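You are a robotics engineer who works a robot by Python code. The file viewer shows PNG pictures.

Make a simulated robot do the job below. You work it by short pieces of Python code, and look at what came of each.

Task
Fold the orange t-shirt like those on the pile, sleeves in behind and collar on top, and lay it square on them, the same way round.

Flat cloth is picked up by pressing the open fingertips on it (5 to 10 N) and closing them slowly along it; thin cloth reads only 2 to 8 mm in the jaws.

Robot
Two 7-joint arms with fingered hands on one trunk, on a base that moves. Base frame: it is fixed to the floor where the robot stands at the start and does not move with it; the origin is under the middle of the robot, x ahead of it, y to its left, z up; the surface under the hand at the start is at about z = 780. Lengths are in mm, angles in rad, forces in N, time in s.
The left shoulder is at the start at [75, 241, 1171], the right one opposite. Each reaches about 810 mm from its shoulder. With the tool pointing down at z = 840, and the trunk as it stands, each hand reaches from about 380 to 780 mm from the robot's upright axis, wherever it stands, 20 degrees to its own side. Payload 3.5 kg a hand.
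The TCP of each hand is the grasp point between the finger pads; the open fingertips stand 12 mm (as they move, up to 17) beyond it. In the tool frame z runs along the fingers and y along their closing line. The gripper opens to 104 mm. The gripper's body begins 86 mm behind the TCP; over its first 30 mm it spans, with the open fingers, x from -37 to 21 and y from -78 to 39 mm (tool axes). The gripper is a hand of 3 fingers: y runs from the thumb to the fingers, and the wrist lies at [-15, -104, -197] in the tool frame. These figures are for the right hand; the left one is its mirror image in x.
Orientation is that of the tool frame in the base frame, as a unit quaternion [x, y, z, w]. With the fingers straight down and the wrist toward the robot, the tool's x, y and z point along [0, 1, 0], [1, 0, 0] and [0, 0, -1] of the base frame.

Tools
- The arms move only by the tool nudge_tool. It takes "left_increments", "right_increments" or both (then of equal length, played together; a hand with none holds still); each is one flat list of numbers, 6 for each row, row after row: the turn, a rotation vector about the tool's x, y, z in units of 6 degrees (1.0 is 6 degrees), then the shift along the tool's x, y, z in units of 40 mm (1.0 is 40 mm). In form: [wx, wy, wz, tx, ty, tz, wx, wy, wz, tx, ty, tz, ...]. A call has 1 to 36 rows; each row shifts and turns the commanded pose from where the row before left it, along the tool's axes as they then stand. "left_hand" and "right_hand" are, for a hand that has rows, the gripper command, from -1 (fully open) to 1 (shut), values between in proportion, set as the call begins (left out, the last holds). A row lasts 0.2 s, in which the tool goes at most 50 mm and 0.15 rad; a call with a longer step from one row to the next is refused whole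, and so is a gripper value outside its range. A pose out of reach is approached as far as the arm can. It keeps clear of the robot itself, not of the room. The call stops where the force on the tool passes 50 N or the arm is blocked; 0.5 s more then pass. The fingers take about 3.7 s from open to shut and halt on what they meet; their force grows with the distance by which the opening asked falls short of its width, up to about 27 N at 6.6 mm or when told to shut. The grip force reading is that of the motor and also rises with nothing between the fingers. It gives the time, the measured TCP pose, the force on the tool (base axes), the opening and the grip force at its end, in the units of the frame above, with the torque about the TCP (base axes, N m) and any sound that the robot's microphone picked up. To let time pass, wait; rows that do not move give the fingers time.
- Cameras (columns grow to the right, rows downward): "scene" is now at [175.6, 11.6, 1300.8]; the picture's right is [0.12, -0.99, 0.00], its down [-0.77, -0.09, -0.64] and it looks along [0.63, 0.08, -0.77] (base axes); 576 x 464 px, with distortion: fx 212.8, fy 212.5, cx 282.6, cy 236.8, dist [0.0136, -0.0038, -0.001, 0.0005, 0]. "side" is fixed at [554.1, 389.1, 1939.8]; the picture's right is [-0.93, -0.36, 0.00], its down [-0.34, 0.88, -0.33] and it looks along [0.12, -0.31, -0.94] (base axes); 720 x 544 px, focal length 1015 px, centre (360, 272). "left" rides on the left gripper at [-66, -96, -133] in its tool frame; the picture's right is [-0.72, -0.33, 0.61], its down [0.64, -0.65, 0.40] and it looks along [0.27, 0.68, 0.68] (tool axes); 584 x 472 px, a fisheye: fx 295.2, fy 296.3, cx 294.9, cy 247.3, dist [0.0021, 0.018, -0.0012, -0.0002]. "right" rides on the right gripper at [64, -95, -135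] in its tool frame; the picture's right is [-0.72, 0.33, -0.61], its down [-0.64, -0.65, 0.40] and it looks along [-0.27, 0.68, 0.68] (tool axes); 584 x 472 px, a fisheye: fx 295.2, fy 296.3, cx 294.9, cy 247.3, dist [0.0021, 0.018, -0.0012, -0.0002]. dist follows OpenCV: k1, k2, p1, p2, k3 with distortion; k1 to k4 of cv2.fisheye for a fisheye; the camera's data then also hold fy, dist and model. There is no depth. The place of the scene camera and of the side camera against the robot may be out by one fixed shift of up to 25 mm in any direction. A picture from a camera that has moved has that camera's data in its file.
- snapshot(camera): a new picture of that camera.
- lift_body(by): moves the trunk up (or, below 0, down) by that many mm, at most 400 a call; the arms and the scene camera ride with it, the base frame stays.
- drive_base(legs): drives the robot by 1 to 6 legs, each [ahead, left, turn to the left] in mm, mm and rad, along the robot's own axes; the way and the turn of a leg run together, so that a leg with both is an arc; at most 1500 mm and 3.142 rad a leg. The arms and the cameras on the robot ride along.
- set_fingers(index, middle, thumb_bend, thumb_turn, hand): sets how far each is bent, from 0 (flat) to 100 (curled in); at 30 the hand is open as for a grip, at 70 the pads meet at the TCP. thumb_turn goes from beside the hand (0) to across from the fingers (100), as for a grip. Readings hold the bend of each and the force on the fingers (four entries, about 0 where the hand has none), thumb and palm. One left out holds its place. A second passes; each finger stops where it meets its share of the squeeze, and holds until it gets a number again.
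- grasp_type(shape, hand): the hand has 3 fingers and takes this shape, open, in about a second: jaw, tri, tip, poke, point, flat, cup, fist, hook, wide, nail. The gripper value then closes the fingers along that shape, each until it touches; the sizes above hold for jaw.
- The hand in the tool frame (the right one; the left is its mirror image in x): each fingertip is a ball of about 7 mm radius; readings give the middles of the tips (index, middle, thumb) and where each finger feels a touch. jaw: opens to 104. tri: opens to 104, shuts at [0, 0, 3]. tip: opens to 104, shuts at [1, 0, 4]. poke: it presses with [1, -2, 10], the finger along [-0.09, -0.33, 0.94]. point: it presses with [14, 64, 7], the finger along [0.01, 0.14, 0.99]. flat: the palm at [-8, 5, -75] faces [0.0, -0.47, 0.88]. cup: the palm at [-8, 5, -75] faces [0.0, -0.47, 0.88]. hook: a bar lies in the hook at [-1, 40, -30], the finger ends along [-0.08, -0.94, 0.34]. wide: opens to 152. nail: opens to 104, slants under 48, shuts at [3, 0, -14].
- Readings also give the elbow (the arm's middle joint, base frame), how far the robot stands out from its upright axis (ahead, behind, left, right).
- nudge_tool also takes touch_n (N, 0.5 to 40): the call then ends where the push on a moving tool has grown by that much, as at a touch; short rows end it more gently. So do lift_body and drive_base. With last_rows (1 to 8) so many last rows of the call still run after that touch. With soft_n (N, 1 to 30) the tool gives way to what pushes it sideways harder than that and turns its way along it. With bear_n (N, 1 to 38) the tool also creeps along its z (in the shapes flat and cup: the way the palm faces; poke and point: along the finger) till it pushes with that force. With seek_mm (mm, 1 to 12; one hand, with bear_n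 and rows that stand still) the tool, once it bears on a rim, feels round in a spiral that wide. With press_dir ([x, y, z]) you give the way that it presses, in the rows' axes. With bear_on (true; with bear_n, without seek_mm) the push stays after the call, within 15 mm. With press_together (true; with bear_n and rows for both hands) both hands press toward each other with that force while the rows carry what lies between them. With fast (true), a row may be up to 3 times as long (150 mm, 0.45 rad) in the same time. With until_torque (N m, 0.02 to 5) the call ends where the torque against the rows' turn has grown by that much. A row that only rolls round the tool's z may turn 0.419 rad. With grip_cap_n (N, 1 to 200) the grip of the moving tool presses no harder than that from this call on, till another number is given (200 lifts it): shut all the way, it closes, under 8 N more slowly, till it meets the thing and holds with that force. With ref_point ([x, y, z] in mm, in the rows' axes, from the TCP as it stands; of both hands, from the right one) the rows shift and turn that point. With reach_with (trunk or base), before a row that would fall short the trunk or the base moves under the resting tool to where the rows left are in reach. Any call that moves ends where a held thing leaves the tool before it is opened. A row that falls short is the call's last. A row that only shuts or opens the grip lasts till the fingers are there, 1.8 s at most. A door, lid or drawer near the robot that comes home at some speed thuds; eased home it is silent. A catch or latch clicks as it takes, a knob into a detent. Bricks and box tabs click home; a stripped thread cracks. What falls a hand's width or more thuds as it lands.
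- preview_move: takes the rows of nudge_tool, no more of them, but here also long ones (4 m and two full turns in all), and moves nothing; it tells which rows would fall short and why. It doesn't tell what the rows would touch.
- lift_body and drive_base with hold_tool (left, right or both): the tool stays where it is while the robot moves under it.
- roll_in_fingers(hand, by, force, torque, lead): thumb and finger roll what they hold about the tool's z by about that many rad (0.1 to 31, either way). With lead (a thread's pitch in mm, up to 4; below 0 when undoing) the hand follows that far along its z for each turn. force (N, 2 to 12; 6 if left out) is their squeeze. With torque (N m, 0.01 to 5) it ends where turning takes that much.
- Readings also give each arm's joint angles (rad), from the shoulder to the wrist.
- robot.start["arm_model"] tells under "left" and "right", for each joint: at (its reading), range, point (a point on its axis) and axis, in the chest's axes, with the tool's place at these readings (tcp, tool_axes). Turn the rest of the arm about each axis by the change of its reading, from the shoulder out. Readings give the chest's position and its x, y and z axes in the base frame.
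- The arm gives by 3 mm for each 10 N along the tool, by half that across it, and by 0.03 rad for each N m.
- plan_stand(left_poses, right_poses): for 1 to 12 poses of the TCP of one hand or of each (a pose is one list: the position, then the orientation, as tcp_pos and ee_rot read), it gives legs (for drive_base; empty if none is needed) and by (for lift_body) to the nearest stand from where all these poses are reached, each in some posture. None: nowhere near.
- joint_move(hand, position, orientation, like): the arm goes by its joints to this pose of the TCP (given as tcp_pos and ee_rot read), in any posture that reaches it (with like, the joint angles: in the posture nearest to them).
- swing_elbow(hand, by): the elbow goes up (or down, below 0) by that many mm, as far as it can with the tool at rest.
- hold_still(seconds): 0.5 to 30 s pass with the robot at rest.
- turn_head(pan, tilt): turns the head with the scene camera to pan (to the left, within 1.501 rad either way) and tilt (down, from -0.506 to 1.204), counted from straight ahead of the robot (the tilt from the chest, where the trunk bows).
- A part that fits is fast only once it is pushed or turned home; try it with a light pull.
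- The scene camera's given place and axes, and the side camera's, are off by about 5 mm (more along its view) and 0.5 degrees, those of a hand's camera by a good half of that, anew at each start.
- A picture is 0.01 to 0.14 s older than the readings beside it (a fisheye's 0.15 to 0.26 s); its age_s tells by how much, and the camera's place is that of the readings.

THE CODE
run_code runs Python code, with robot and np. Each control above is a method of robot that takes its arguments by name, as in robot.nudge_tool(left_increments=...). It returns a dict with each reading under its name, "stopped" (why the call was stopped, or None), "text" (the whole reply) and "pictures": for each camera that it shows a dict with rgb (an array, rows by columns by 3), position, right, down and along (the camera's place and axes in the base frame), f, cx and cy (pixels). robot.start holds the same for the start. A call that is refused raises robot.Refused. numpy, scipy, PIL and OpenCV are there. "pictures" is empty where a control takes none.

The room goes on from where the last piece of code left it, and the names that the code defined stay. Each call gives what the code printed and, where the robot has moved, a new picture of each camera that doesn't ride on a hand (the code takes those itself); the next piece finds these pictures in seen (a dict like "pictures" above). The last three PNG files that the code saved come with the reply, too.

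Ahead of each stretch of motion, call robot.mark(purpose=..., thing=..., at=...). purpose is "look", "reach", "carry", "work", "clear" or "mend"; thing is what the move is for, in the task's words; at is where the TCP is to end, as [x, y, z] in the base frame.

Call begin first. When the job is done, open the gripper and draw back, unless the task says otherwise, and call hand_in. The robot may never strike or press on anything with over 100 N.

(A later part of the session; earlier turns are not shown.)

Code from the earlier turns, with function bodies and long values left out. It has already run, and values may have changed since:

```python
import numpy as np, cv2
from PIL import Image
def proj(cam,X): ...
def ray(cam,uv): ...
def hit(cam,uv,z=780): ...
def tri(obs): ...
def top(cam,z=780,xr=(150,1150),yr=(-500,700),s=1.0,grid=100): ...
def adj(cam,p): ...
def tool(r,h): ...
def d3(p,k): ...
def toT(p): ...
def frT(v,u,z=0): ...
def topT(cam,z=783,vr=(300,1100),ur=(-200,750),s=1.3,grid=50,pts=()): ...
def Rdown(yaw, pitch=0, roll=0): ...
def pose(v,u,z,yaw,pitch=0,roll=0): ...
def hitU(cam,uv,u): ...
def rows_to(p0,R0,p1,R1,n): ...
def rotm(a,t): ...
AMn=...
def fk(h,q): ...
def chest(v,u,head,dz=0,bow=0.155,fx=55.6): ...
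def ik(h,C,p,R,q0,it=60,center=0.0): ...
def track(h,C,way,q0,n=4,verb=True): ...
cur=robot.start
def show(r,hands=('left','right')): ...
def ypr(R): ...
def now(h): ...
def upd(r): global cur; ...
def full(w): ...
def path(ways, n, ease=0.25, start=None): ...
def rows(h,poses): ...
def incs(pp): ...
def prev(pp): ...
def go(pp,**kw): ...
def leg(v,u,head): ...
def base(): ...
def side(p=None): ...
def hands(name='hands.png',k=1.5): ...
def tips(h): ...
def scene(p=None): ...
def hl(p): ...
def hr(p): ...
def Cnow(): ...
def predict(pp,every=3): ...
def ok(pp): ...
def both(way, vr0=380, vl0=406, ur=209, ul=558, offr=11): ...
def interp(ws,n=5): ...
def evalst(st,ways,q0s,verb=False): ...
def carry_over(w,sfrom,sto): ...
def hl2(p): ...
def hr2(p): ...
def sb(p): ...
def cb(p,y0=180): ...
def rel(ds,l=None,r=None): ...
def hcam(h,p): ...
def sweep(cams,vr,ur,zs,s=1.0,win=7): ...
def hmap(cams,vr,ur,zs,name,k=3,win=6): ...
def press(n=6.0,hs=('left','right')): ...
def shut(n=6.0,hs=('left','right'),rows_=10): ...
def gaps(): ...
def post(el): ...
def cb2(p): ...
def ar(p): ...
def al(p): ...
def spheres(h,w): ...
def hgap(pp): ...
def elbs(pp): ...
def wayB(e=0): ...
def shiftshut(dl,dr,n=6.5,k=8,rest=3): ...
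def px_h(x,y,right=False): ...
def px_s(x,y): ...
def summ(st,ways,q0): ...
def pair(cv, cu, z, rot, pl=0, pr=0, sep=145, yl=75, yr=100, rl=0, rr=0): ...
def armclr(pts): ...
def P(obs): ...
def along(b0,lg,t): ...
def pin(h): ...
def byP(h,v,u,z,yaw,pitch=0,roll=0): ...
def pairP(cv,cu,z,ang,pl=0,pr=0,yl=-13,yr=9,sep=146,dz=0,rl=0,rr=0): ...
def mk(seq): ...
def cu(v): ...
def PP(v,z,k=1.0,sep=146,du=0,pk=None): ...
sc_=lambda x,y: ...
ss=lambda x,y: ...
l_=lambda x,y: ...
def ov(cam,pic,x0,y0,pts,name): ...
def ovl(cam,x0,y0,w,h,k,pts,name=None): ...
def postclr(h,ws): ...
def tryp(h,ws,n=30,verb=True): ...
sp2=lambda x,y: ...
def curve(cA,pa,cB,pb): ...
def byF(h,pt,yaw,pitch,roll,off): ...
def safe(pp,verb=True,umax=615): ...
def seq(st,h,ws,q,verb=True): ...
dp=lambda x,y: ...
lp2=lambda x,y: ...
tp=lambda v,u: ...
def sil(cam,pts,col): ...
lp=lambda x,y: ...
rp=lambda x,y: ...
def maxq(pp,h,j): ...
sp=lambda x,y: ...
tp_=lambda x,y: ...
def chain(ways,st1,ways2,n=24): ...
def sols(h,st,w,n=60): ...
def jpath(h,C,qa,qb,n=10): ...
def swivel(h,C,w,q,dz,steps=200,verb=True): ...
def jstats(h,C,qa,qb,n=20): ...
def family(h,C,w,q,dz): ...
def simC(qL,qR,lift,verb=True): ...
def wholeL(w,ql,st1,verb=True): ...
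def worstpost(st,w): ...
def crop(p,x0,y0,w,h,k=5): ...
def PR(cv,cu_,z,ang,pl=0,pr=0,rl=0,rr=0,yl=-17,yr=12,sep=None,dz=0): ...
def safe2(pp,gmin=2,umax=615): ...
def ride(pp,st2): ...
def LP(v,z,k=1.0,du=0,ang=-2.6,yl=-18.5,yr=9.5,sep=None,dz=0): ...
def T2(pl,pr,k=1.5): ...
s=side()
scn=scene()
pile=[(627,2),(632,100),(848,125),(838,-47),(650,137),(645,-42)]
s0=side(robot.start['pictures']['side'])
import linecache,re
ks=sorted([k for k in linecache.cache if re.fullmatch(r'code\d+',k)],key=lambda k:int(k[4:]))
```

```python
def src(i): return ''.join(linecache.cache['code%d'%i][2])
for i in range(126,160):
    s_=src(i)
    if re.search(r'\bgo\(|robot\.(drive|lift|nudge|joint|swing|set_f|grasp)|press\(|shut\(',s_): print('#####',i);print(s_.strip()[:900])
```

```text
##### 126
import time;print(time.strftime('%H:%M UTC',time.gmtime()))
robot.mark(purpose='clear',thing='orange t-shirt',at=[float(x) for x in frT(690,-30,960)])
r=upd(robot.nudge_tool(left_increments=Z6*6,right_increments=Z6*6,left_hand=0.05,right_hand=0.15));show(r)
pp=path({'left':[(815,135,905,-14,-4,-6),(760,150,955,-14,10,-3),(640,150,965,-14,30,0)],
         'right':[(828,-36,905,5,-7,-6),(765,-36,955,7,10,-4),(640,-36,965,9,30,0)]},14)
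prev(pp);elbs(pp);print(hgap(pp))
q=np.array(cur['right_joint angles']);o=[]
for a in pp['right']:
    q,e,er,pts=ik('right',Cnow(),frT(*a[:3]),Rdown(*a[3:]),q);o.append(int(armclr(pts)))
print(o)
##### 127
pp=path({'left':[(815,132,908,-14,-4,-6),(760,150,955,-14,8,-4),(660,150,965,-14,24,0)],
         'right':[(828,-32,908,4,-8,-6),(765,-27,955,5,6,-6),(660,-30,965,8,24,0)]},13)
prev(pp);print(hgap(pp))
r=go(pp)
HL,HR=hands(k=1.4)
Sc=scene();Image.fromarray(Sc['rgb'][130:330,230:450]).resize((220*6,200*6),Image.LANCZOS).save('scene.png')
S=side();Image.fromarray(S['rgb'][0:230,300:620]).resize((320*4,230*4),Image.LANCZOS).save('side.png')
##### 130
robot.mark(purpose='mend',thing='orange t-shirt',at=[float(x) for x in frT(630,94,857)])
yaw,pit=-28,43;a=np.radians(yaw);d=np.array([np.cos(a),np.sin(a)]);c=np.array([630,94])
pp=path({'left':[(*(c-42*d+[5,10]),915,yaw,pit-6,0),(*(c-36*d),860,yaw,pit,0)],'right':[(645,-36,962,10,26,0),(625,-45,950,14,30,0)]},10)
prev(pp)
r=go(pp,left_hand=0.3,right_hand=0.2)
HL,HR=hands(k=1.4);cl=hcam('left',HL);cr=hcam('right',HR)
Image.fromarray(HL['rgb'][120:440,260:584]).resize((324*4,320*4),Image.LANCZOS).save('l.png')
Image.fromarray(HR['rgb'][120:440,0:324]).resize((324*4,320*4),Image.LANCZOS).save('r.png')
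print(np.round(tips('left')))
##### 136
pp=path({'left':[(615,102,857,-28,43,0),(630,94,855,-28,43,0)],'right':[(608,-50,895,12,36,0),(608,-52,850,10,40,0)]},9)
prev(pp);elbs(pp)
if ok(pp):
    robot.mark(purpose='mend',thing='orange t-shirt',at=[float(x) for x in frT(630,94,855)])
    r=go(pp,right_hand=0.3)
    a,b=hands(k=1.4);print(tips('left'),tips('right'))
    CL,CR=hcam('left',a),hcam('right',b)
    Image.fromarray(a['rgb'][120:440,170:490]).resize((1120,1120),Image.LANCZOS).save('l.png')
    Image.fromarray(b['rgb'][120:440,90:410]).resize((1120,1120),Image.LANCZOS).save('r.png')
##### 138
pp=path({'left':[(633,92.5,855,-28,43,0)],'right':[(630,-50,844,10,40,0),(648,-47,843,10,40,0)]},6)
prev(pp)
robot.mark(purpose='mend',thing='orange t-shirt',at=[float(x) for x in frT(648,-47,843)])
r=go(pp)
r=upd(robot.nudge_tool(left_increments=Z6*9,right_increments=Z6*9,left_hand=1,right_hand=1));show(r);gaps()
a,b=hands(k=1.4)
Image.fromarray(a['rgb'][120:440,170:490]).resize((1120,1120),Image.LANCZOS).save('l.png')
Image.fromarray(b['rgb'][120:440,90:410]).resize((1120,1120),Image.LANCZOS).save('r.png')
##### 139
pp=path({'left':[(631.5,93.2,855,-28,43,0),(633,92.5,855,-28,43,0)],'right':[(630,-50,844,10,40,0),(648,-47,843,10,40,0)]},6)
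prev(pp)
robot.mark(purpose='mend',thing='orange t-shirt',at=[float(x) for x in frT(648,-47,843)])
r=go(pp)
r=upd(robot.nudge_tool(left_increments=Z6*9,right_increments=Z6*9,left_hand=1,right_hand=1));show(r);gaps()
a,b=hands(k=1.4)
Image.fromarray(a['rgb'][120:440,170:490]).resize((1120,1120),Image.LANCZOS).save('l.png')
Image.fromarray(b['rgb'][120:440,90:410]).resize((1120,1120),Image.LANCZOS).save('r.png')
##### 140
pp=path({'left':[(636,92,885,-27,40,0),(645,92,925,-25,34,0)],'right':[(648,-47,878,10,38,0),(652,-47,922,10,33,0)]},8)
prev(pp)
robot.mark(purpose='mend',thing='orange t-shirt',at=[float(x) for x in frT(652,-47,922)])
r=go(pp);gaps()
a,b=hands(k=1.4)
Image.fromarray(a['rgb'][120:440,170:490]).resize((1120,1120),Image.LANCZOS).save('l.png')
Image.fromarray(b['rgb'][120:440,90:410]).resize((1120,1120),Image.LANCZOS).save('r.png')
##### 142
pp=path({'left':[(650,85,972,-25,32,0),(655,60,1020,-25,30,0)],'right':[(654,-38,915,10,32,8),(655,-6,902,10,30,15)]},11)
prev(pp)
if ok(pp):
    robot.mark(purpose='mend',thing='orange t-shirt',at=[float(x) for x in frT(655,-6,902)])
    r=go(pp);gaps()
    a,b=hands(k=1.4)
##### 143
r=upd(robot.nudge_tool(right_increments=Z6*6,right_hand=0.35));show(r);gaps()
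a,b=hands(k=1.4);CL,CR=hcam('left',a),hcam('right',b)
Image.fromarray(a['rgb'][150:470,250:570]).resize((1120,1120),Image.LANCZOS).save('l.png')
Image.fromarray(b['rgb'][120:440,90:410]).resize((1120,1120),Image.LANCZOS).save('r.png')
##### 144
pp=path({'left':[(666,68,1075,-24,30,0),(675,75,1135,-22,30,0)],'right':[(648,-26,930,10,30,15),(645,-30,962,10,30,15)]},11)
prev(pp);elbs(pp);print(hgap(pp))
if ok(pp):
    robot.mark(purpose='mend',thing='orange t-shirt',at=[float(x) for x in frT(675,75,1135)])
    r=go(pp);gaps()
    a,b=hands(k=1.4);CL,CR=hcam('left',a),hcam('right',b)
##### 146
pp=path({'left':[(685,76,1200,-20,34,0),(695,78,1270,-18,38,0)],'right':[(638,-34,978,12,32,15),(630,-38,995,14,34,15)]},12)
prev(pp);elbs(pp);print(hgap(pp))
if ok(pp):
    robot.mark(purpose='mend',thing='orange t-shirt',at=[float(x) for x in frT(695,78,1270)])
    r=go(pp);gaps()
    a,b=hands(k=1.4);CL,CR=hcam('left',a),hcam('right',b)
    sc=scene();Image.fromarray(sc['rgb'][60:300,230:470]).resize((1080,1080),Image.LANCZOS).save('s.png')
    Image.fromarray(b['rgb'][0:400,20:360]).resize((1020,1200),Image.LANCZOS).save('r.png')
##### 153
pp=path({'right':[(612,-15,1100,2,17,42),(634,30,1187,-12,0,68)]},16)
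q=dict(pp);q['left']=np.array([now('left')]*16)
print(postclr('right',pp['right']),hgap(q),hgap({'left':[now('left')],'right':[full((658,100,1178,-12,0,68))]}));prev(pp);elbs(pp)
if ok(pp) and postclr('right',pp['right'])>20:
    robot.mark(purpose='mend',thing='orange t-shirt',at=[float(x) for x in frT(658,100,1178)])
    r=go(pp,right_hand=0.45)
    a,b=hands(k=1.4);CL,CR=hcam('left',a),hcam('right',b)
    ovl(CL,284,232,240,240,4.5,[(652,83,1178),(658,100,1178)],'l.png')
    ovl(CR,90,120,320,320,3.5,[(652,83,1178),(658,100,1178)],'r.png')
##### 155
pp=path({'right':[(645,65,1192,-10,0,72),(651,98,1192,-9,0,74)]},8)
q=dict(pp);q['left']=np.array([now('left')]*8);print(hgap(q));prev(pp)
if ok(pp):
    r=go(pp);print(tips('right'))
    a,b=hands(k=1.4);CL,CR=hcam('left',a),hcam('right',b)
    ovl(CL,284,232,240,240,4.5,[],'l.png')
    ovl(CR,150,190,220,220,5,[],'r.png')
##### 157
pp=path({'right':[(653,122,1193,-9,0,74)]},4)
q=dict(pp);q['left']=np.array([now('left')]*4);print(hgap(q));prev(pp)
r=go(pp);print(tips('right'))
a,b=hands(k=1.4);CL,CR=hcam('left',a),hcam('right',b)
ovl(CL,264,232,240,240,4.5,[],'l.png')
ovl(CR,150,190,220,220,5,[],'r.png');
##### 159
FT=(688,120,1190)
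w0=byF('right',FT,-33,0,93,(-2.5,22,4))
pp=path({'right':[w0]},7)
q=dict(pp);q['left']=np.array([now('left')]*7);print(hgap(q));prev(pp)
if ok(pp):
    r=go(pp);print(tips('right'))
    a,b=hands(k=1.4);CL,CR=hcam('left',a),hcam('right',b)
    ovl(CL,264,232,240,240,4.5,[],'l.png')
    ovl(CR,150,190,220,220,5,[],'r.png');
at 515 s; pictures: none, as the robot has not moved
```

```python
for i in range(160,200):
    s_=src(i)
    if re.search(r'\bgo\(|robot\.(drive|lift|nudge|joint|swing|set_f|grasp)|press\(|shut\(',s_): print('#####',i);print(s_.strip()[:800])
import os;print(sorted(os.listdir('.')))
```

```text
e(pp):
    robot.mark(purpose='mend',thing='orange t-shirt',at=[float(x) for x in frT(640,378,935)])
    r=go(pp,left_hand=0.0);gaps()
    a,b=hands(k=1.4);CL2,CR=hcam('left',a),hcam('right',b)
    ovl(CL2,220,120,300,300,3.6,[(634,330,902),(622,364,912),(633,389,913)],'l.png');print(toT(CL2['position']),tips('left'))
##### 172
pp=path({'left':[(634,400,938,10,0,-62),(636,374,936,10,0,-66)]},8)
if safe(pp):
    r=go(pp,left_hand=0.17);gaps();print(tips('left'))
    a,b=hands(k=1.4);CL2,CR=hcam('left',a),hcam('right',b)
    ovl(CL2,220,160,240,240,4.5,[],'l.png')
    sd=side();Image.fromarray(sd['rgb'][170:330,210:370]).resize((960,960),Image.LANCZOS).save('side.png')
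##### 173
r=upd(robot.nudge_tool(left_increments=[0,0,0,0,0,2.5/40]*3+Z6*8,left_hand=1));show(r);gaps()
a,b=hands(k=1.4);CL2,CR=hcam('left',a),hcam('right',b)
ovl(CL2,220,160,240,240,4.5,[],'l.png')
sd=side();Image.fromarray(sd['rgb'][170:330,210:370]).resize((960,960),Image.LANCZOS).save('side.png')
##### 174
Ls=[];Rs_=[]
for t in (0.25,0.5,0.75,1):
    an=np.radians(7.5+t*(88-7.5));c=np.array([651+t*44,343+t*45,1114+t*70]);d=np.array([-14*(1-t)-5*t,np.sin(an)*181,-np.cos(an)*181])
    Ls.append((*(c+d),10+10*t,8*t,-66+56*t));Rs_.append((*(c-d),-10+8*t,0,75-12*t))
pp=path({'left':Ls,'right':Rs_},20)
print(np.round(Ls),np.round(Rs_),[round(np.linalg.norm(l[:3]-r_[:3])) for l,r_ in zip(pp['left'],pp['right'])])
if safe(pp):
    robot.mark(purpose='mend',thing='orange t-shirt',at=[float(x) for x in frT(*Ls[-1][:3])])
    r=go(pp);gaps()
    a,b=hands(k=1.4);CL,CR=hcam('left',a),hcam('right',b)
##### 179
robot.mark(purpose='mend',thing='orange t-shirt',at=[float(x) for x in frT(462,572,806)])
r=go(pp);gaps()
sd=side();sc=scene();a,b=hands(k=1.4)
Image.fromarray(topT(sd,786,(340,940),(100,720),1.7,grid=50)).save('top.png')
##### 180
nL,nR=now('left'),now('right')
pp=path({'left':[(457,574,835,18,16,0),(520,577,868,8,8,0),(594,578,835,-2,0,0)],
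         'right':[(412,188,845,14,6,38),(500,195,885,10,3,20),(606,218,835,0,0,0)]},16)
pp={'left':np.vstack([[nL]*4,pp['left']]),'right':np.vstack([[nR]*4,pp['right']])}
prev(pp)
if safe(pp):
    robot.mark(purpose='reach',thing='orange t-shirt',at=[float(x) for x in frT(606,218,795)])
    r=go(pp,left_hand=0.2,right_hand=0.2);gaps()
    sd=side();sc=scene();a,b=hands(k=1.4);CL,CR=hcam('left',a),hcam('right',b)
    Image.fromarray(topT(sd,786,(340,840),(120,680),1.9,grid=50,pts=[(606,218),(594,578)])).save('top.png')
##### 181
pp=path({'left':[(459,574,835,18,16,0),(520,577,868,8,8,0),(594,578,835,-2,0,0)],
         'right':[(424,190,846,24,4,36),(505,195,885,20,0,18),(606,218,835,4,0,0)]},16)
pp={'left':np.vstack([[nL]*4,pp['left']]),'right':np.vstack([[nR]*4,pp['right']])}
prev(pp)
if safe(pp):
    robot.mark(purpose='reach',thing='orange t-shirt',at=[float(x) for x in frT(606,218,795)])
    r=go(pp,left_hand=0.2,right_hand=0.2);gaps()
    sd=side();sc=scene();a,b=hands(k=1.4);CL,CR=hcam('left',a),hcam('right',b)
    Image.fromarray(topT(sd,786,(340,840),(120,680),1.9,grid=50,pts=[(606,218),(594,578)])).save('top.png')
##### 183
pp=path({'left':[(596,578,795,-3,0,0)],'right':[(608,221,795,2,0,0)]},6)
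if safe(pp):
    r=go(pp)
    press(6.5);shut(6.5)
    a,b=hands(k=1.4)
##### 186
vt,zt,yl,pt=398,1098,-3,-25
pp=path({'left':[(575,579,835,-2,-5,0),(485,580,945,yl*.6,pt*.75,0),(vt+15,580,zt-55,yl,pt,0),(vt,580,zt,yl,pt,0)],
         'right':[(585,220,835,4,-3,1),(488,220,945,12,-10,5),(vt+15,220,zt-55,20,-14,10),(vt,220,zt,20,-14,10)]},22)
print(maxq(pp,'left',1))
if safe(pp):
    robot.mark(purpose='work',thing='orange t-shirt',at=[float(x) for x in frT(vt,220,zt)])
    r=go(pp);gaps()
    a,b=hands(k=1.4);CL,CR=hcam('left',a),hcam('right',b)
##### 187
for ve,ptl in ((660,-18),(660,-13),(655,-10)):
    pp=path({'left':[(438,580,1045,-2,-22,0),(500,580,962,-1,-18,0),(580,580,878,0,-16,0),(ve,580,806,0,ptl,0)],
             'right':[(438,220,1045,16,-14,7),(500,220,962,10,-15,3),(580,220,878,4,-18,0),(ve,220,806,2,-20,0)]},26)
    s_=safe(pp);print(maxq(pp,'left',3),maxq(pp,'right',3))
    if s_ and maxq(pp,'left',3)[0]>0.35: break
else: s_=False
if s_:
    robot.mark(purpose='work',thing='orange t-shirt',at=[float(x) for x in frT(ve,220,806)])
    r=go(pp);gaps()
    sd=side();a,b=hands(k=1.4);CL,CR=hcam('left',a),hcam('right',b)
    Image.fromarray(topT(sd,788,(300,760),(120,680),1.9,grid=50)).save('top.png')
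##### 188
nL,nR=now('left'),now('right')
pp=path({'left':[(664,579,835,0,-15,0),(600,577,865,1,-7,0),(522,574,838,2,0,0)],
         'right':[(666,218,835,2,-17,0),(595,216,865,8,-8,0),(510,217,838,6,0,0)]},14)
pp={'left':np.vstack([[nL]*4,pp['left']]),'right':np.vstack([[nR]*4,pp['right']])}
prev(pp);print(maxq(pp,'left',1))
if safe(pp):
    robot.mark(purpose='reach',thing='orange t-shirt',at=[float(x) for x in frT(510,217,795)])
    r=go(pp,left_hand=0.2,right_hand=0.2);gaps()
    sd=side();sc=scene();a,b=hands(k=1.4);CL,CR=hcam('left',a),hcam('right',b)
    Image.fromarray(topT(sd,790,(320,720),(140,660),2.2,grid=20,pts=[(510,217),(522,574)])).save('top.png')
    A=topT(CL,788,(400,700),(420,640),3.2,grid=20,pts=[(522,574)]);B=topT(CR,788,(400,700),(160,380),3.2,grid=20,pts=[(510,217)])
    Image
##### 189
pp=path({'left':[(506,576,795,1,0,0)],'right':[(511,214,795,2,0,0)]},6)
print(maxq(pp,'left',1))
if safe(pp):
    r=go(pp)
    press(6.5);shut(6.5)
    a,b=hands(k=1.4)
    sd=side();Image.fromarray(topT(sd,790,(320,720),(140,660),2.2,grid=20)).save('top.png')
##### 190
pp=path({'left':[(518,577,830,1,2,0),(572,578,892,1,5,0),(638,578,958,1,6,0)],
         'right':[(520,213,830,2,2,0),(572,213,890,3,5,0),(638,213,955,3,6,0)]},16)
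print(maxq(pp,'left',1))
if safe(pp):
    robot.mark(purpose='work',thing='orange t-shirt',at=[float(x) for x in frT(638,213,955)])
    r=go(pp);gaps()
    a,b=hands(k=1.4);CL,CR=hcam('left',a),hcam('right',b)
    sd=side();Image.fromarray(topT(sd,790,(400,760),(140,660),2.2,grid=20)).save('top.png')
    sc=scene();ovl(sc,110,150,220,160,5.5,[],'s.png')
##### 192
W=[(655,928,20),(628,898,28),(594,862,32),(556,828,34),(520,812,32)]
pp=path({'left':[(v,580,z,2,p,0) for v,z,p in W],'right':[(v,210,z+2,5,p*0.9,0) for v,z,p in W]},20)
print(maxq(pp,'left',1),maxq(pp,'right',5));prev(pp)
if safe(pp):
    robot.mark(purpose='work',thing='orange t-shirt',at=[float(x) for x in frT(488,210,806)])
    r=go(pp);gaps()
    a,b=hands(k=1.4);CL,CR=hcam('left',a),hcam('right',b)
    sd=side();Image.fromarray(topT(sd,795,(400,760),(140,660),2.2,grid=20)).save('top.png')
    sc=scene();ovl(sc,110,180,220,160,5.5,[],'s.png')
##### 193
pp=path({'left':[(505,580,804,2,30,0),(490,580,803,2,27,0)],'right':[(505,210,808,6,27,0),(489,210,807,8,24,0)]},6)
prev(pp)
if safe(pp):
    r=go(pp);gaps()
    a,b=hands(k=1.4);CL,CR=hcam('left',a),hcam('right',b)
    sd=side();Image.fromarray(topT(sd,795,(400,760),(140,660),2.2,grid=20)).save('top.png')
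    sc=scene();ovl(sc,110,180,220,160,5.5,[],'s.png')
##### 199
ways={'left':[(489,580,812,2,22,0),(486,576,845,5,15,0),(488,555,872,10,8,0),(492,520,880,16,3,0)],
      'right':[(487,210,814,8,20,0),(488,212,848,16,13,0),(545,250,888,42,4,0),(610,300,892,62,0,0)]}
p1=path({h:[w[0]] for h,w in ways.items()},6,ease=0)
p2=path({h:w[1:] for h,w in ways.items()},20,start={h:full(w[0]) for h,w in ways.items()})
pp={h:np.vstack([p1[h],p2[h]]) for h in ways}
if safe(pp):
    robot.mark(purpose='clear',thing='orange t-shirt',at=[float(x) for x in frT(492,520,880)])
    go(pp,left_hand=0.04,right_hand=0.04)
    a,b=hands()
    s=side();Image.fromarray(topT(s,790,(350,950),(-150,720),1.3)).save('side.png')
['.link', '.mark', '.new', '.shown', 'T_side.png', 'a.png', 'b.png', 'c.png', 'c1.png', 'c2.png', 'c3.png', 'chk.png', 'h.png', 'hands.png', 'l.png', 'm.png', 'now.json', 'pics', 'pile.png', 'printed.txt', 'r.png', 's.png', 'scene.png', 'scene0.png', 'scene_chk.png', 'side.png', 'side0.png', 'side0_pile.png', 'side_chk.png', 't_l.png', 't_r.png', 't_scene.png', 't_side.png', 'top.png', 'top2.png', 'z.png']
at 515 s; pictures: none, as the robot has not moved
```

```python
def run(st,h,ws,q,tag=''):
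    o=seq(st,h,ws,q,False);Qs=np.array([x[1] for x in o]);m=AMn[h]['rng'];a_=np.radians(st[2])
    ah=min((toT(x[3][5])[:2]-st[:2])@[np.cos(a_),np.sin(a_)] for x in o)
    print('  %-8s %s err %3.0f maxu %3.0f post %3.0f q2max %.2f q4 %.2f..%.2f marg %.2f ahead %3.0f'%(tag,h[0],max(x[2] for x in o),max(toT(x[3][3])[1] for x in o),min(armclr(x[3]) for x in o),Qs[:,1].max(),Qs[:,3].min(),Qs[:,3].max(),min((Qs-m[:,0]).min(),(m[:,1]-Qs).min()),ah),Qs[-1].round(2),toT(o[-1][3][3]).round(0))
    return Qs[-1]
b0=tuple(base())
L1=[now('left'),(822,112,900,-19,-3,-7),(805,200,980,-17,5,-2),(790,260,1010,-15,10,0)]
R1=[now('right'),(815,-22,930,7,-5,-7),(790,10,1050,4,10,-4),(760,60,1200,0,25,0)]
qL1=run(b0,'left',L1,cur['left_joint angles'],'lift');qR1=run(b0,'right',R1,cur['right_joint angles'],'lift')
for S in [(114,47,11),(110,55,18),(100,60,24)]:
    print(S);l0=carry_over(L1[-1],b0,S);r0=carry_over(R1[-1],b0,S);print(l0.round(0),r0.round(0))
    ql=run(S,'left',[l0,(620,470,950,10,5,0),(660,390,795,-10,0,0)],qL1,'pinchA')
    qr=run(S,'right',[r0,(715,240,1160,20,25,0),(600,230,1000,22,10,0),(450,215,830,28,-10,0),(600,220,900,25,0,0),(690,230,795,25,0,0)],qR1,'lay1')
    ql=run(S,'left',[(660,390,795,-10,0,0),(700,480,1000,0,15,0),(775,545,1245,5,42,0),(600,545,1050,5,10,0),(410,545,890,5,-20,0),(525,545,805,5,-5,0)],ql,'lay2')
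    qr=run(S,'right',[(690,230,795,25,0,0),(710,200,980,22,15,0),(775,190,1200,20,35,0),(600,190,1005,25,10,0),(410,190,850,35,-20,0),(480,190,805,25,-5,0)],qr,'lay2')
    ql=run(S,'left',[(525,545,805,5,-5,0),(620,545,870,10,0,0),(707,540,795,15,0,0),(600,540,890,10,5,0),(499,540,810,5,20,0)],ql,'foldB')
    qr=run(S,'right',[(480,190,805,25,-5,0),(570,190,870,20,0,0),(662,190,795,15,0,0),(600,190,860,15,5,0),(544,190,805,15,20,0)],qr,'foldB')
```

```text
lift     l err   0 maxu 573 post 313 q2max 0.69 q4 0.90..1.87 marg 0.49 ahead 459 [ 1.97  0.69 -1.84  1.87  0.92 -1.12  1.35] [ 575.  573. 1225.]
  lift     r err   0 maxu -102 post  71 q2max 0.47 q4 0.79..1.74 marg 0.54 ahead 436 [ 1.8   0.42 -1.11  1.74  0.78 -1.47  0.97] [ 458. -170. 1205.]
(114, 47, 11)
[ 670.  306. 1010.    8.   10.    0.] [ 720.  110. 1200.   23.   25.    0.]
  pinchA   l err   0 maxu 580 post 453 q2max 1.10 q4 1.46..1.91 marg 0.51 ahead 456 [ 1.64  0.73 -2.05  1.46  1.05 -0.47  0.77] [ 342.  523. 1137.]
  lay1     r err   0 maxu -80 post 109 q2max 0.42 q4 1.01..1.84 marg 0.34 ahead 301 [ 1.3  -0.05 -1.51  1.01  0.61 -1.01  1.03] [ 494.  -80. 1048.]
  lay2     l err   0 maxu 600 post 565 q2max 1.59 q4 1.20..2.03 marg 0.31 ahead 357 [ 1.83  1.24 -2.25  1.72  1.08 -0.5   0.71] [ 207.  593. 1165.]
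  lay2     r err   0 maxu -80 post 110 q2max 0.23 q4 1.01..1.96 marg 0.32 ahead 296 [ 1.23  0.1  -1.67  1.86  0.49 -1.56  1.54] [ 494. -126. 1024.]
  foldB    l err   0 maxu 600 post 664 q2max 1.48 q4 0.93..1.95 marg 0.31 ahead 309 [ 1.44  1.48 -2.05  1.95 -0.48 -0.41  1.98] [ 130.  599. 1144.]
  foldB    r err   0 maxu -120 post 136 q2max 0.15 q4 1.31..1.86 marg 0.36 ahead 285 [ 1.19  0.09 -1.83  1.8   0.   -1.65  1.79] [ 485. -124. 1010.]
(110, 55, 18)
[ 630.  380. 1010.   15.   10.    0.] [ 704.  192. 1200.   30.   25.    0.]
  pinchA   l err   0 maxu 574 post 519 q2max 0.86 q4 1.28..1.87 marg 0.56 ahead 459 [ 1.61  0.51 -2.01  1.28  1.21 -0.47  0.6 ] [ 329.  509. 1126.]
  lay1     r err   0 maxu -85 post  94 q2max 0.42 q4 1.24..1.98 marg 0.27 ahead 308 [ 1.28  0.18 -1.48  1.24  0.57 -1.09  1.13] [ 524.  -92. 1042.]
  lay2     l err   0 maxu 610 post 565 q2max 1.32 q4 1.01..1.95 marg 0.43 ahead 410 [ 1.73  1.02 -2.13  1.62  1.14 -0.53  0.68] [ 202.  594. 1157.]
  lay2     r err   0 maxu -88 post  90 q2max 0.43 q4 1.24..2.10 marg 0.26 ahead 302 [ 1.19  0.26 -1.64  1.99  0.46 -1.62  1.6 ] [ 515. -119. 1018.]
  foldB    l err   0 maxu 606 post 659 q2max 1.29 q4 0.62..1.89 marg 0.43 ahead 362 [ 1.29  1.29 -1.8   1.89 -0.21 -0.41  1.69] [ 111.  605. 1118.]
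  foldB    r err   0 maxu -116 post 114 q2max 0.33 q4 1.49..1.99 marg 0.28 ahead 288 [ 1.16  0.24 -1.8   1.92 -0.04 -1.73  1.81] [ 506. -116. 1004.]
(100, 60, 24)
[ 583.  438. 1010.   21.   10.    0.] [ 676.  258. 1200.   36.   25.    0.]
  pinchA   l err   0 maxu 566 post 565 q2max 0.69 q4 1.04..1.87 marg 0.64 ahead 459 [ 1.55  0.29 -1.92  1.04  1.41 -0.51  0.33] [ 312.  483. 1108.]
  lay1     r err   0 maxu -79 post  89 q2max 0.44 q4 1.38..2.08 marg 0.23 ahead 315 [ 1.25  0.36 -1.45  1.38  0.55 -1.13  1.17] [ 538.  -96. 1041.]
  lay2     l err   0 maxu 609 post 565 q2max 1.08 q4 0.69..1.84 marg 0.49 ahead 456 [ 1.68  0.81 -2.05  1.48  1.24 -0.55  0.59] [ 195.  586. 1147.]
  lay2     r err   0 maxu -81 post  81 q2max 0.59 q4 1.38..2.20 marg 0.24 ahead 309 [ 1.16  0.4  -1.6   2.08  0.44 -1.65  1.63] [ 527. -114. 1016.]
  foldB    l err  28 maxu 604 post 647 q2max 1.10 q4 0.36..1.79 marg 0.33 ahead 408 [ 1.31  1.1  -1.76  1.79 -0.02 -0.41  1.49] [  99.  604. 1101.]
  foldB    r err   0 maxu -111 post 103 q2max 0.49 q4 1.60..2.08 marg 0.24 ahead 293 [ 1.12  0.38 -1.76  2.01 -0.07 -1.77  1.83] [ 517. -111. 1001.]
at 515 s; pictures: none, as the robot has not moved
```

```python
nL,nR=now('left'),now('right')
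p1=path({'left':[nL+[0,1,8,0,0,0]],'right':[nR+[0,0,4,0,0,0]]},5,ease=0)
p2=path({'left':L1[1:],'right':R1[1:]},24,start={h:p1[h][-1] for h in p1})
pp={h:np.vstack([p1[h],p2[h]]) for h in p1}
if safe2(pp):
    robot.mark(purpose='mend',thing='orange t-shirt',at=[float(x) for x in frT(760,60,1200)])
    go(pp,left_hand=0.15);gaps();a,b=hands()
```

```text
left ik 0 maxu 573 handu 360 armpost 313 handpost 205 minz 1066 elb [ 575.  573. 1224.] [ 1.97  0.7  -1.83  1.88  0.91 -1.12  1.35]
right ik 0 maxu 45 handu 151 armpost 70 handpost 56 minz 1076 elb [ 459. -170. 1204.] [ 1.8   0.41 -1.11  1.74  0.78 -1.47  0.97]
hgap 0 reach True => safe False
at 515 s; pictures: scene, side
```

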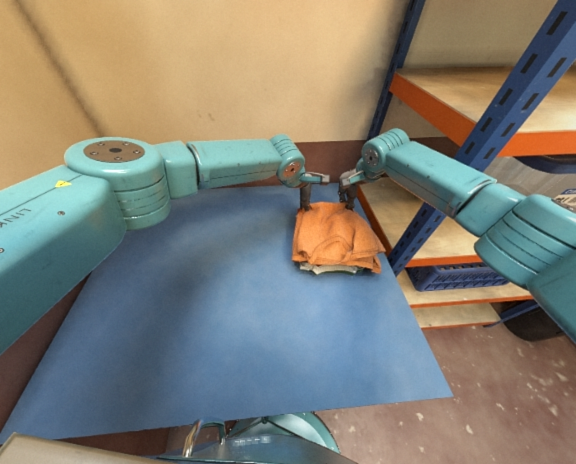

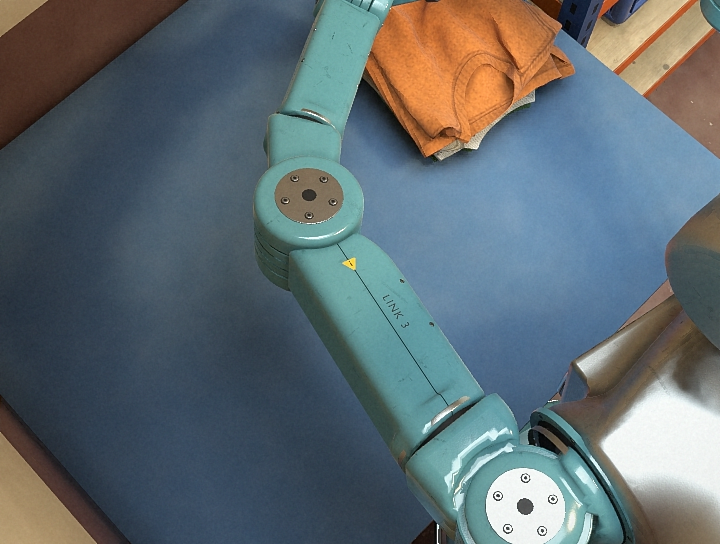

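```python
L1=[nL,(822,130,905,-19,-3,-8),(805,210,985,-17,5,-3),(790,260,1010,-15,10,0)]
p1=path({'left':[nL+[0,3,8,0,0,0]],'right':[nR+[0,0,4,0,0,0]]},5,ease=0)
p2=path({'left':L1[1:],'right':R1[1:]},24,start={h:p1[h][-1] for h in p1})
pp={h:np.vstack([p1[h],p2[h]]) for h in p1}
if safe2(pp):
    robot.mark(purpose='mend',thing='orange t-shirt',at=[float(x) for x in frT(760,60,1200)])
    go(pp,left_hand=0.15);gaps();a,b=hands()
```

```text
left ik 0 maxu 574 handu 360 armpost 313 handpost 206 minz 1066 elb [ 575.  574. 1222.] [ 1.96  0.7  -1.82  1.88  0.91 -1.13  1.34]
right ik 0 maxu 45 handu 151 armpost 70 handpost 56 minz 1076 elb [ 459. -170. 1204.] [ 1.8   0.41 -1.11  1.74  0.78 -1.47  0.97]
hgap 6 reach True => safe True
t 521.3 stopped None
  left [ 791.2  260.3 1008.5] ypr [-15.3   9.8   0.1] F [0.6, 0.2, -0.6] w 44.9 gf 0.2 elb [ 575.  573. 1227.] q [ 1.98  0.7  -1.85  1.87  0.92 -1.1   1.35]
  right [ 761.5   60.1 1199.9] ypr [ 0.1 24.9 -0.2] F [-0.3, 0.4, -0.8] w 0.0 gf 26.6 elb [ 459. -169. 1207.] q [ 1.81  0.41 -1.12  1.73  0.79 -1.47  0.96]
  left [[-6.0, 29.0, 4.1], [11.4, 28.8, 4.1], [-0.3, -29.4, 2.7]] gaps [44.7 45.4]
  right [[9.5, 10.4, 3.4], [-9.8, -4.8, 2.4], [4.3, -0.7, 1.9]] gaps [-1.7  0.7]
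at 522 s; pictures: scene, side, hands.png
```

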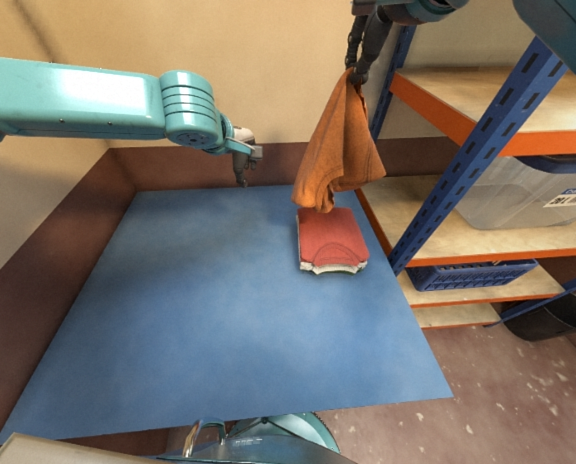

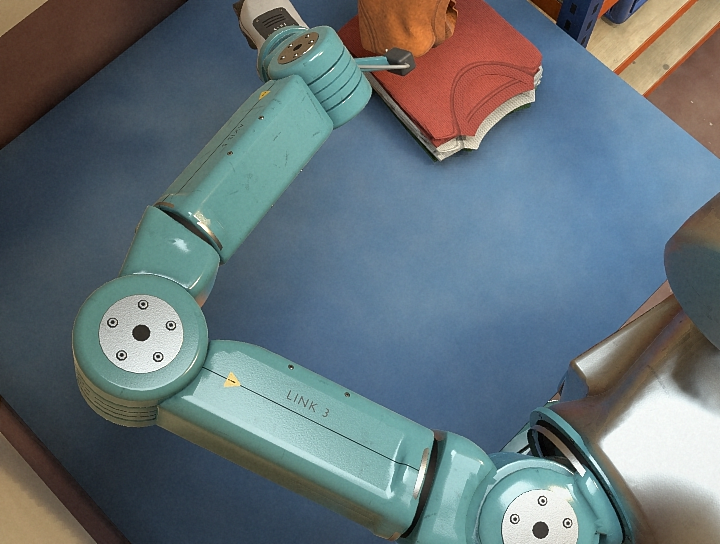

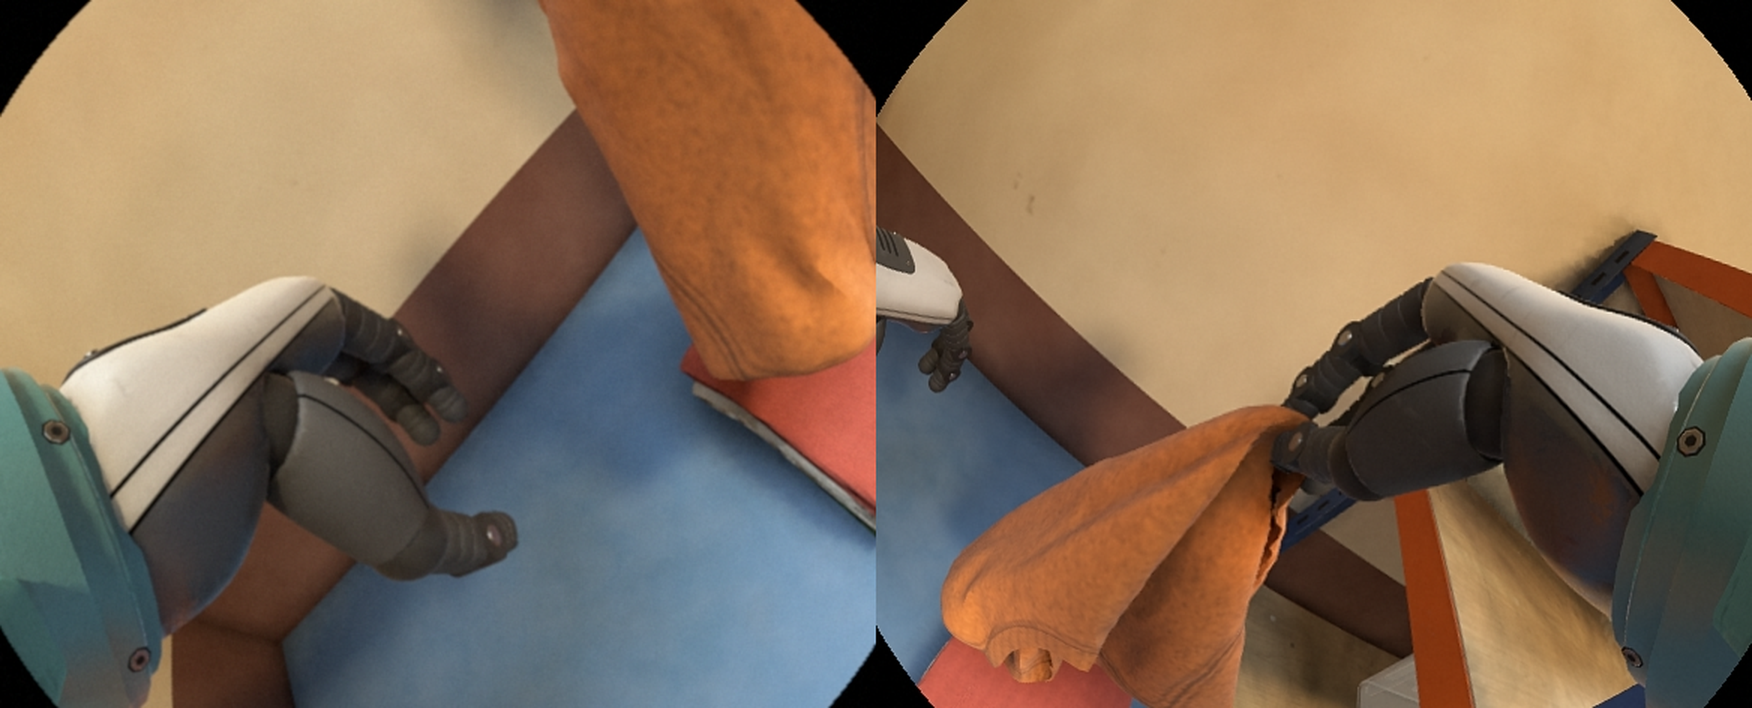

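```python
sc=robot.snapshot(camera='scene')['pictures']['scene'];sd=robot.snapshot(camera='side')['pictures']['side']
Image.fromarray(np.hstack([crop(sc,275,55,130,170,6),crop(a,380,0,204,255,4)])).save('c.png')
Image.fromarray(np.hstack([crop(b,30,250,280,220,4),crop(sd,340,0,140,110,8)])).save('m.png')
```

```text
at 522 s; pictures: c.png
```

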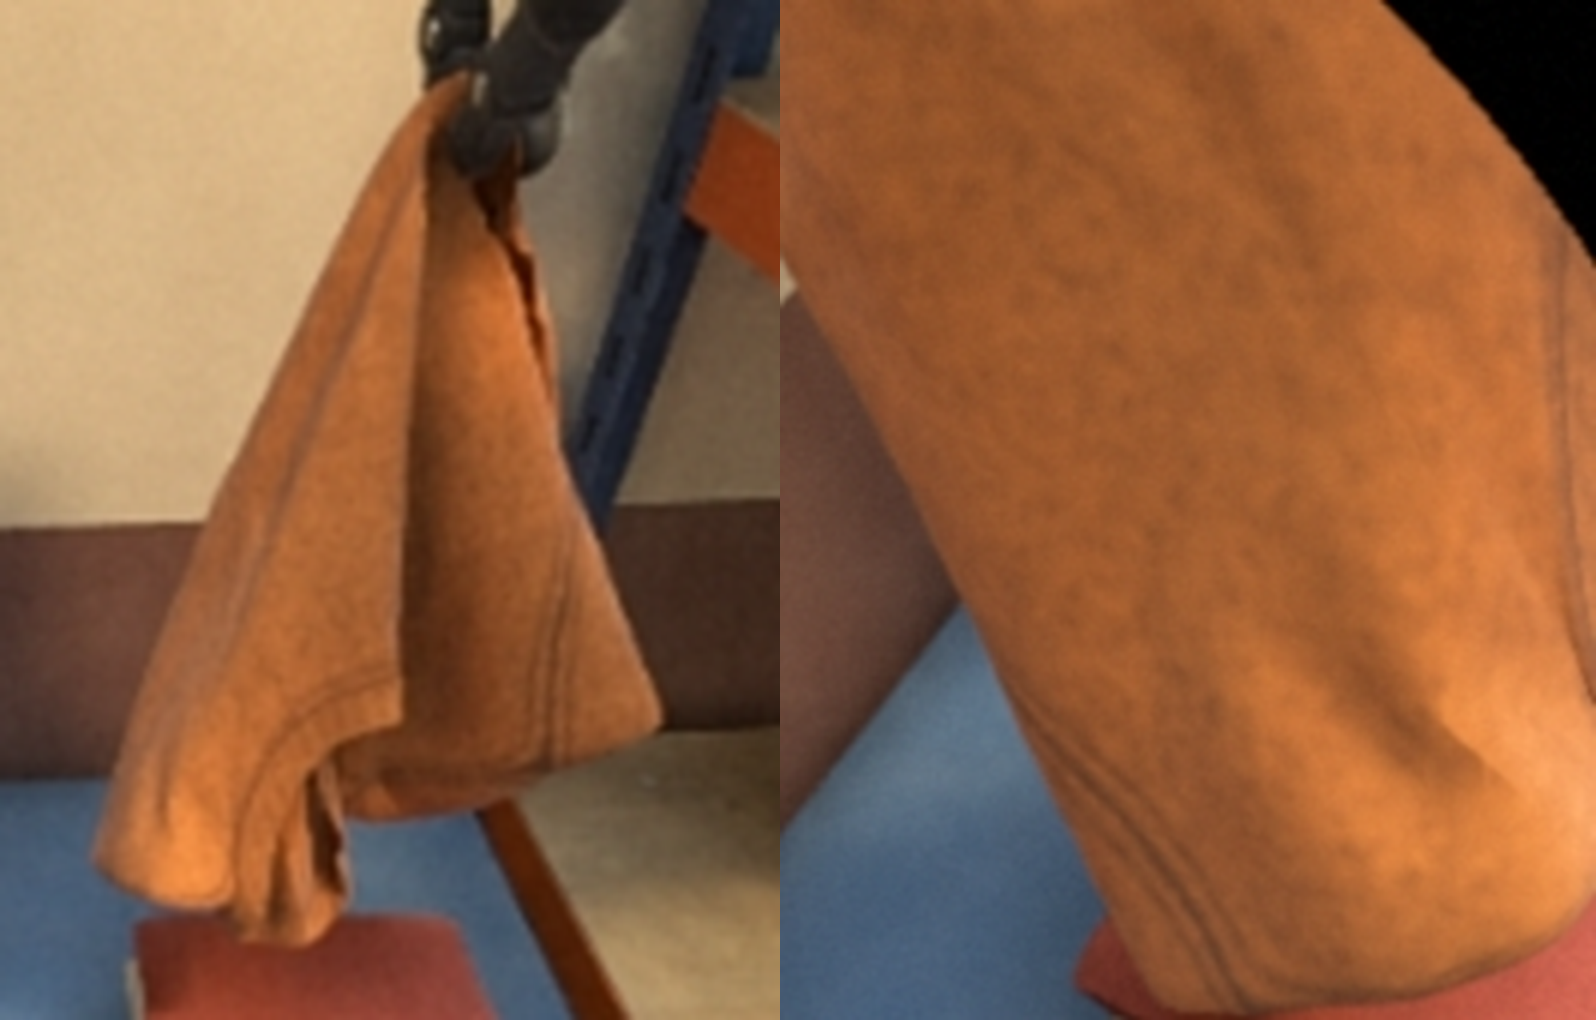

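```python
Image.fromarray(np.hstack([crop(b,30,250,280,220,4),crop(sd,340,0,140,110,8)])).save('m2.png')
cl,cr_,scn,s=hcam('left',a),hcam('right',b),scene(sc),side(sd)
print(toT(tri([(scn,(323,212.5)),(cr_,((1035-876)/1.5,682/1.5))])[0] if isinstance(tri([(scn,(323,212.5)),(cr_,(106,455))]),tuple) else tri([(scn,(323,212.5)),(cr_,(106,455))])))
print(P([(scn,(292,199)),(cl,(480,250))]))
```

```text
[708.71202287  79.67346056 952.4926261 ]
(array([749., 161., 963.]), array([3., 3.]))
at 522 s; pictures: none, as the robot has not moved
```

View m2.png

```text
The path m2.png is not an absolute path, it should start with `/`. Maybe you meant /m2.png?
```

```python
import os;print(os.getcwd(),os.path.exists('m2.png'))
im=np.hstack([crop(b,30,250,280,220,3),crop(sd,340,0,140,110,6)]);print(im.shape);Image.fromarray(im).save('z.png')
```

```text
/workdir/runs/start0 True
(660, 1680, 3)
at 522 s; pictures: z.png
```

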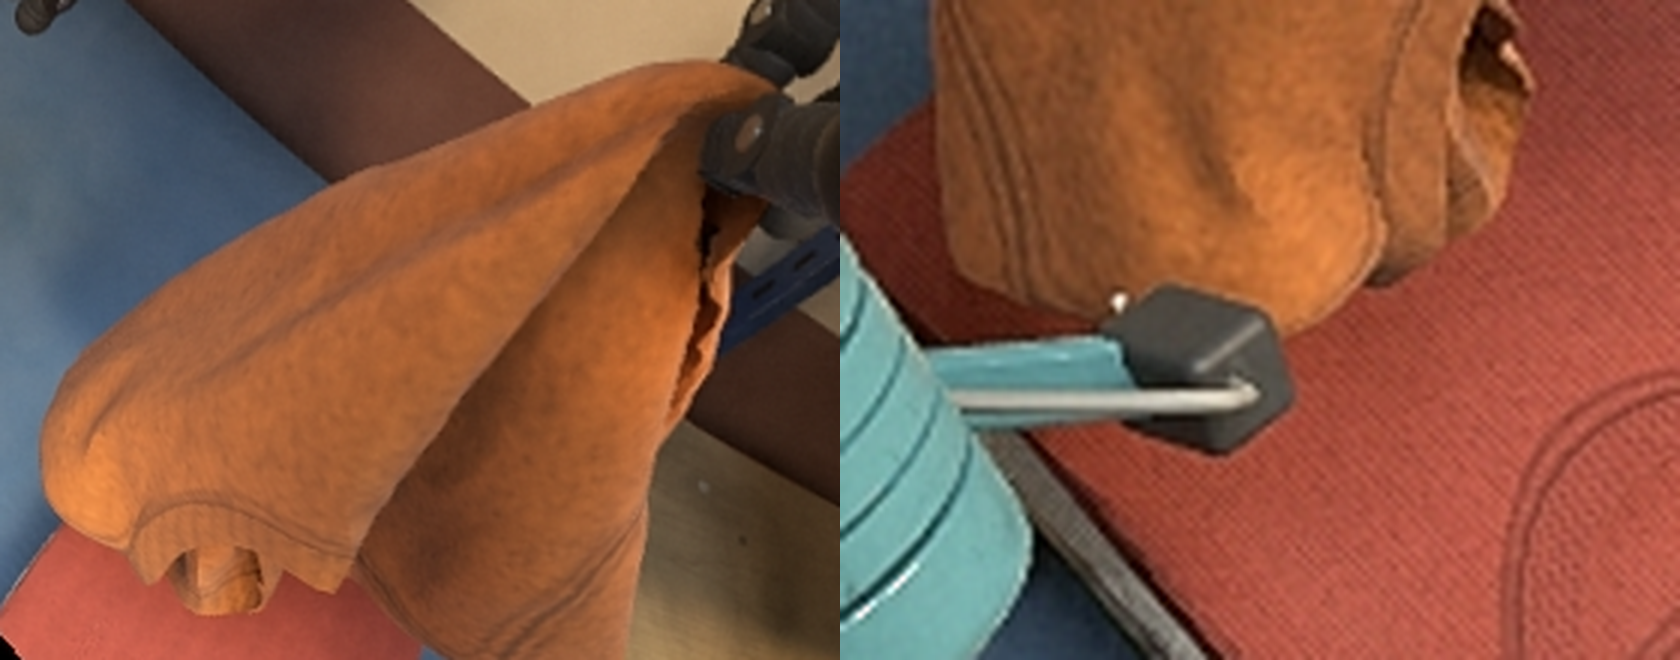

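```python
S=(112,50,15);print(ride(None,S),leg(*S))
pc,mu=ride(None,S)
if pc>75 and mu<612:
    robot.mark(purpose='mend',thing='orange t-shirt',at=[float(x) for x in frT(*carry_over(now('right'),tuple(base()),S)[:3])])
    r=upd(robot.drive_base(legs=[leg(*S)]));show(r);print(base());gaps();a,b=hands()
```

```text
(101, 577) [-71.01038403522712, -187.39537676500257, 0.4696230714217988]
t 524.1 stopped None
  left [ 647.5  348.7 1008.8] ypr [11.7  9.7  0. ] F [0.3, -0.1, -0.5] w 44.9 gf 0.1 elb [ 313.  529. 1227.] q [ 1.98  0.7  -1.85  1.87  0.92 -1.1   1.35]
  right [ 712.   156.6 1199.9] ypr [27.2 24.7 -0.1] F [-0.4, 1.0, -0.2] w 0.0 gf 26.9 elb [ 547. -185. 1207.] q [ 1.81  0.41 -1.12  1.73  0.78 -1.47  0.97]
[111.9  45.2  15. ]
  left [[-6.0, 29.0, 4.1], [11.4, 28.8, 4.1], [-0.3, -29.4, 2.7]] gaps [44.7 45.4]
  right [[8.6, 11.7, 3.8], [-9.8, -4.8, 2.4], [4.3, -0.7, 1.9]] gaps [-0.7  0.7]
at 524 s; pictures: scene, side, hands.png
```

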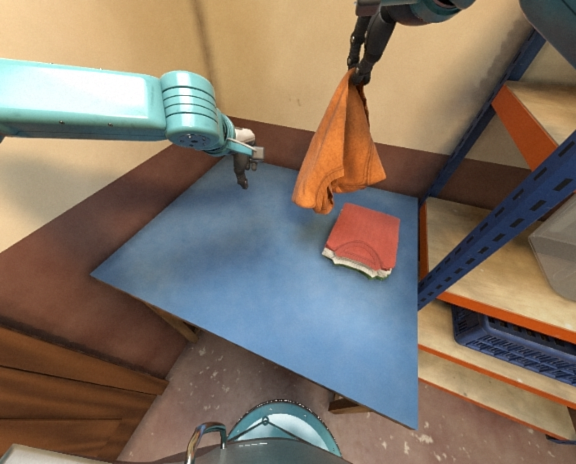

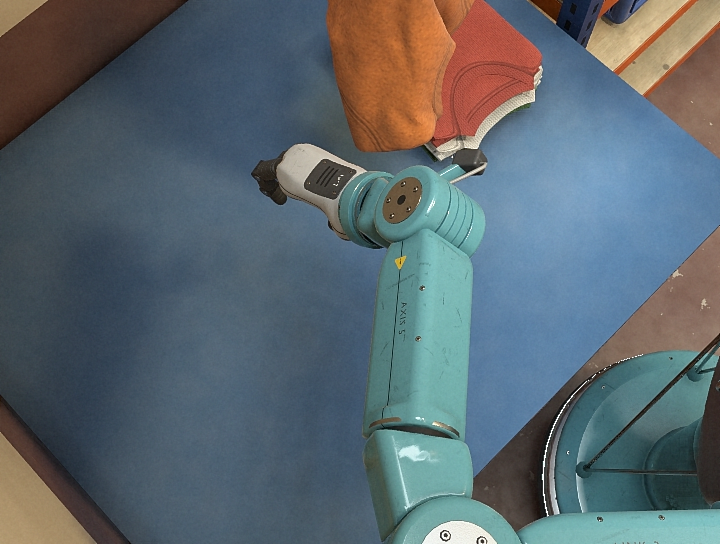

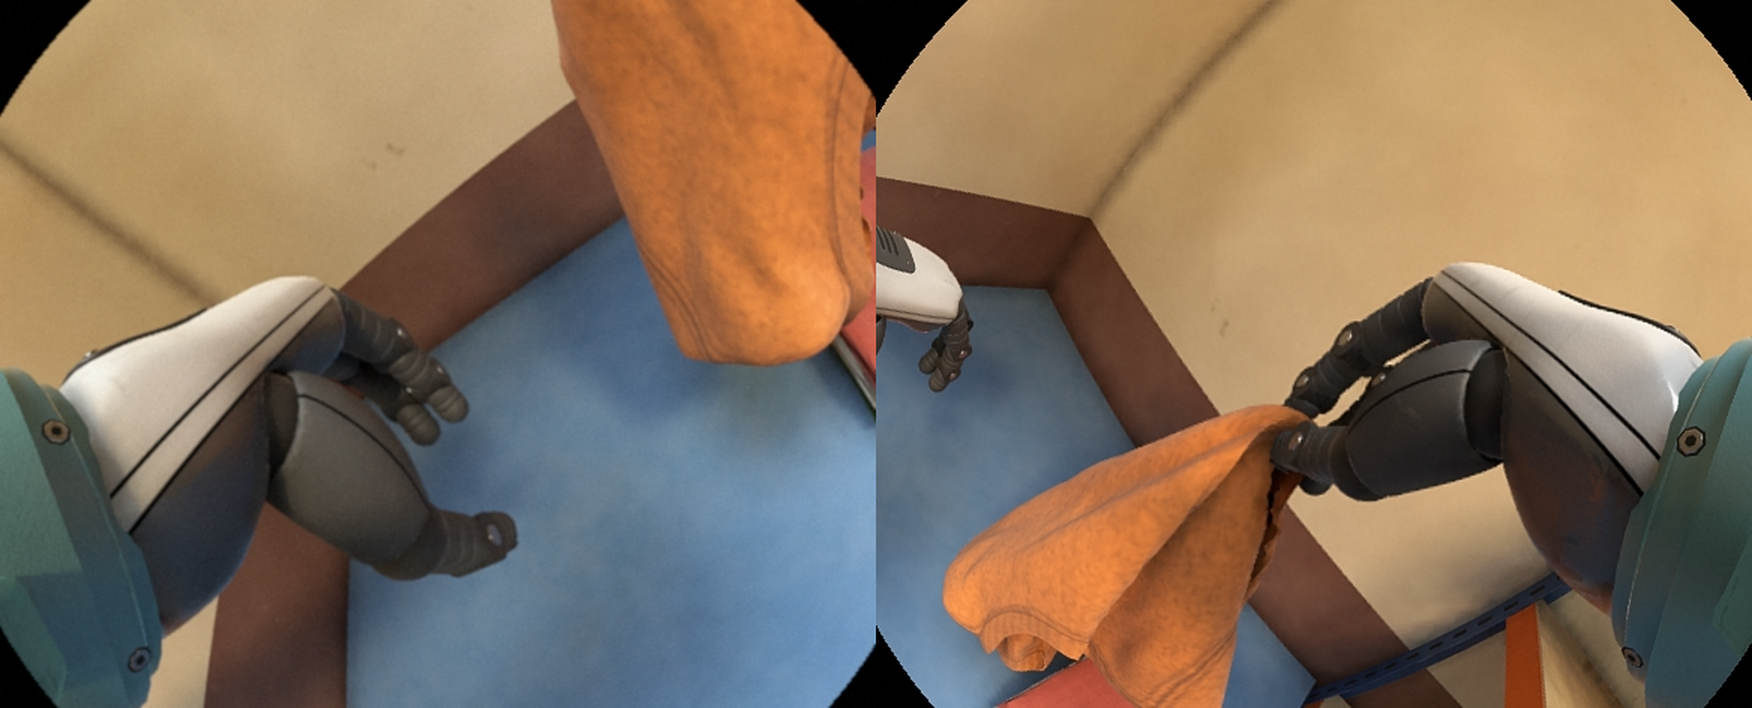

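```python
a,b=hands('h0.png');sc=robot.snapshot(camera='scene')['pictures']['scene'];sd=robot.snapshot(camera='side')['pictures']['side']
cl,cr_,scn,s=hcam('left',a),hcam('right',b),scene(sc),side(sd)
im=np.hstack([crop(a,384,90,200,200,4),crop(sd,310,0,200,200,4)]);Image.fromarray(im).save('z1.png')
im=np.hstack([crop(sc,280,110,115,115,7)[:800,:800],crop(b,20,272,200,200,4)]);Image.fromarray(im).save('z2.png')
```

```text
at 528 s; pictures: h0.png, z1.png, z2.png
```

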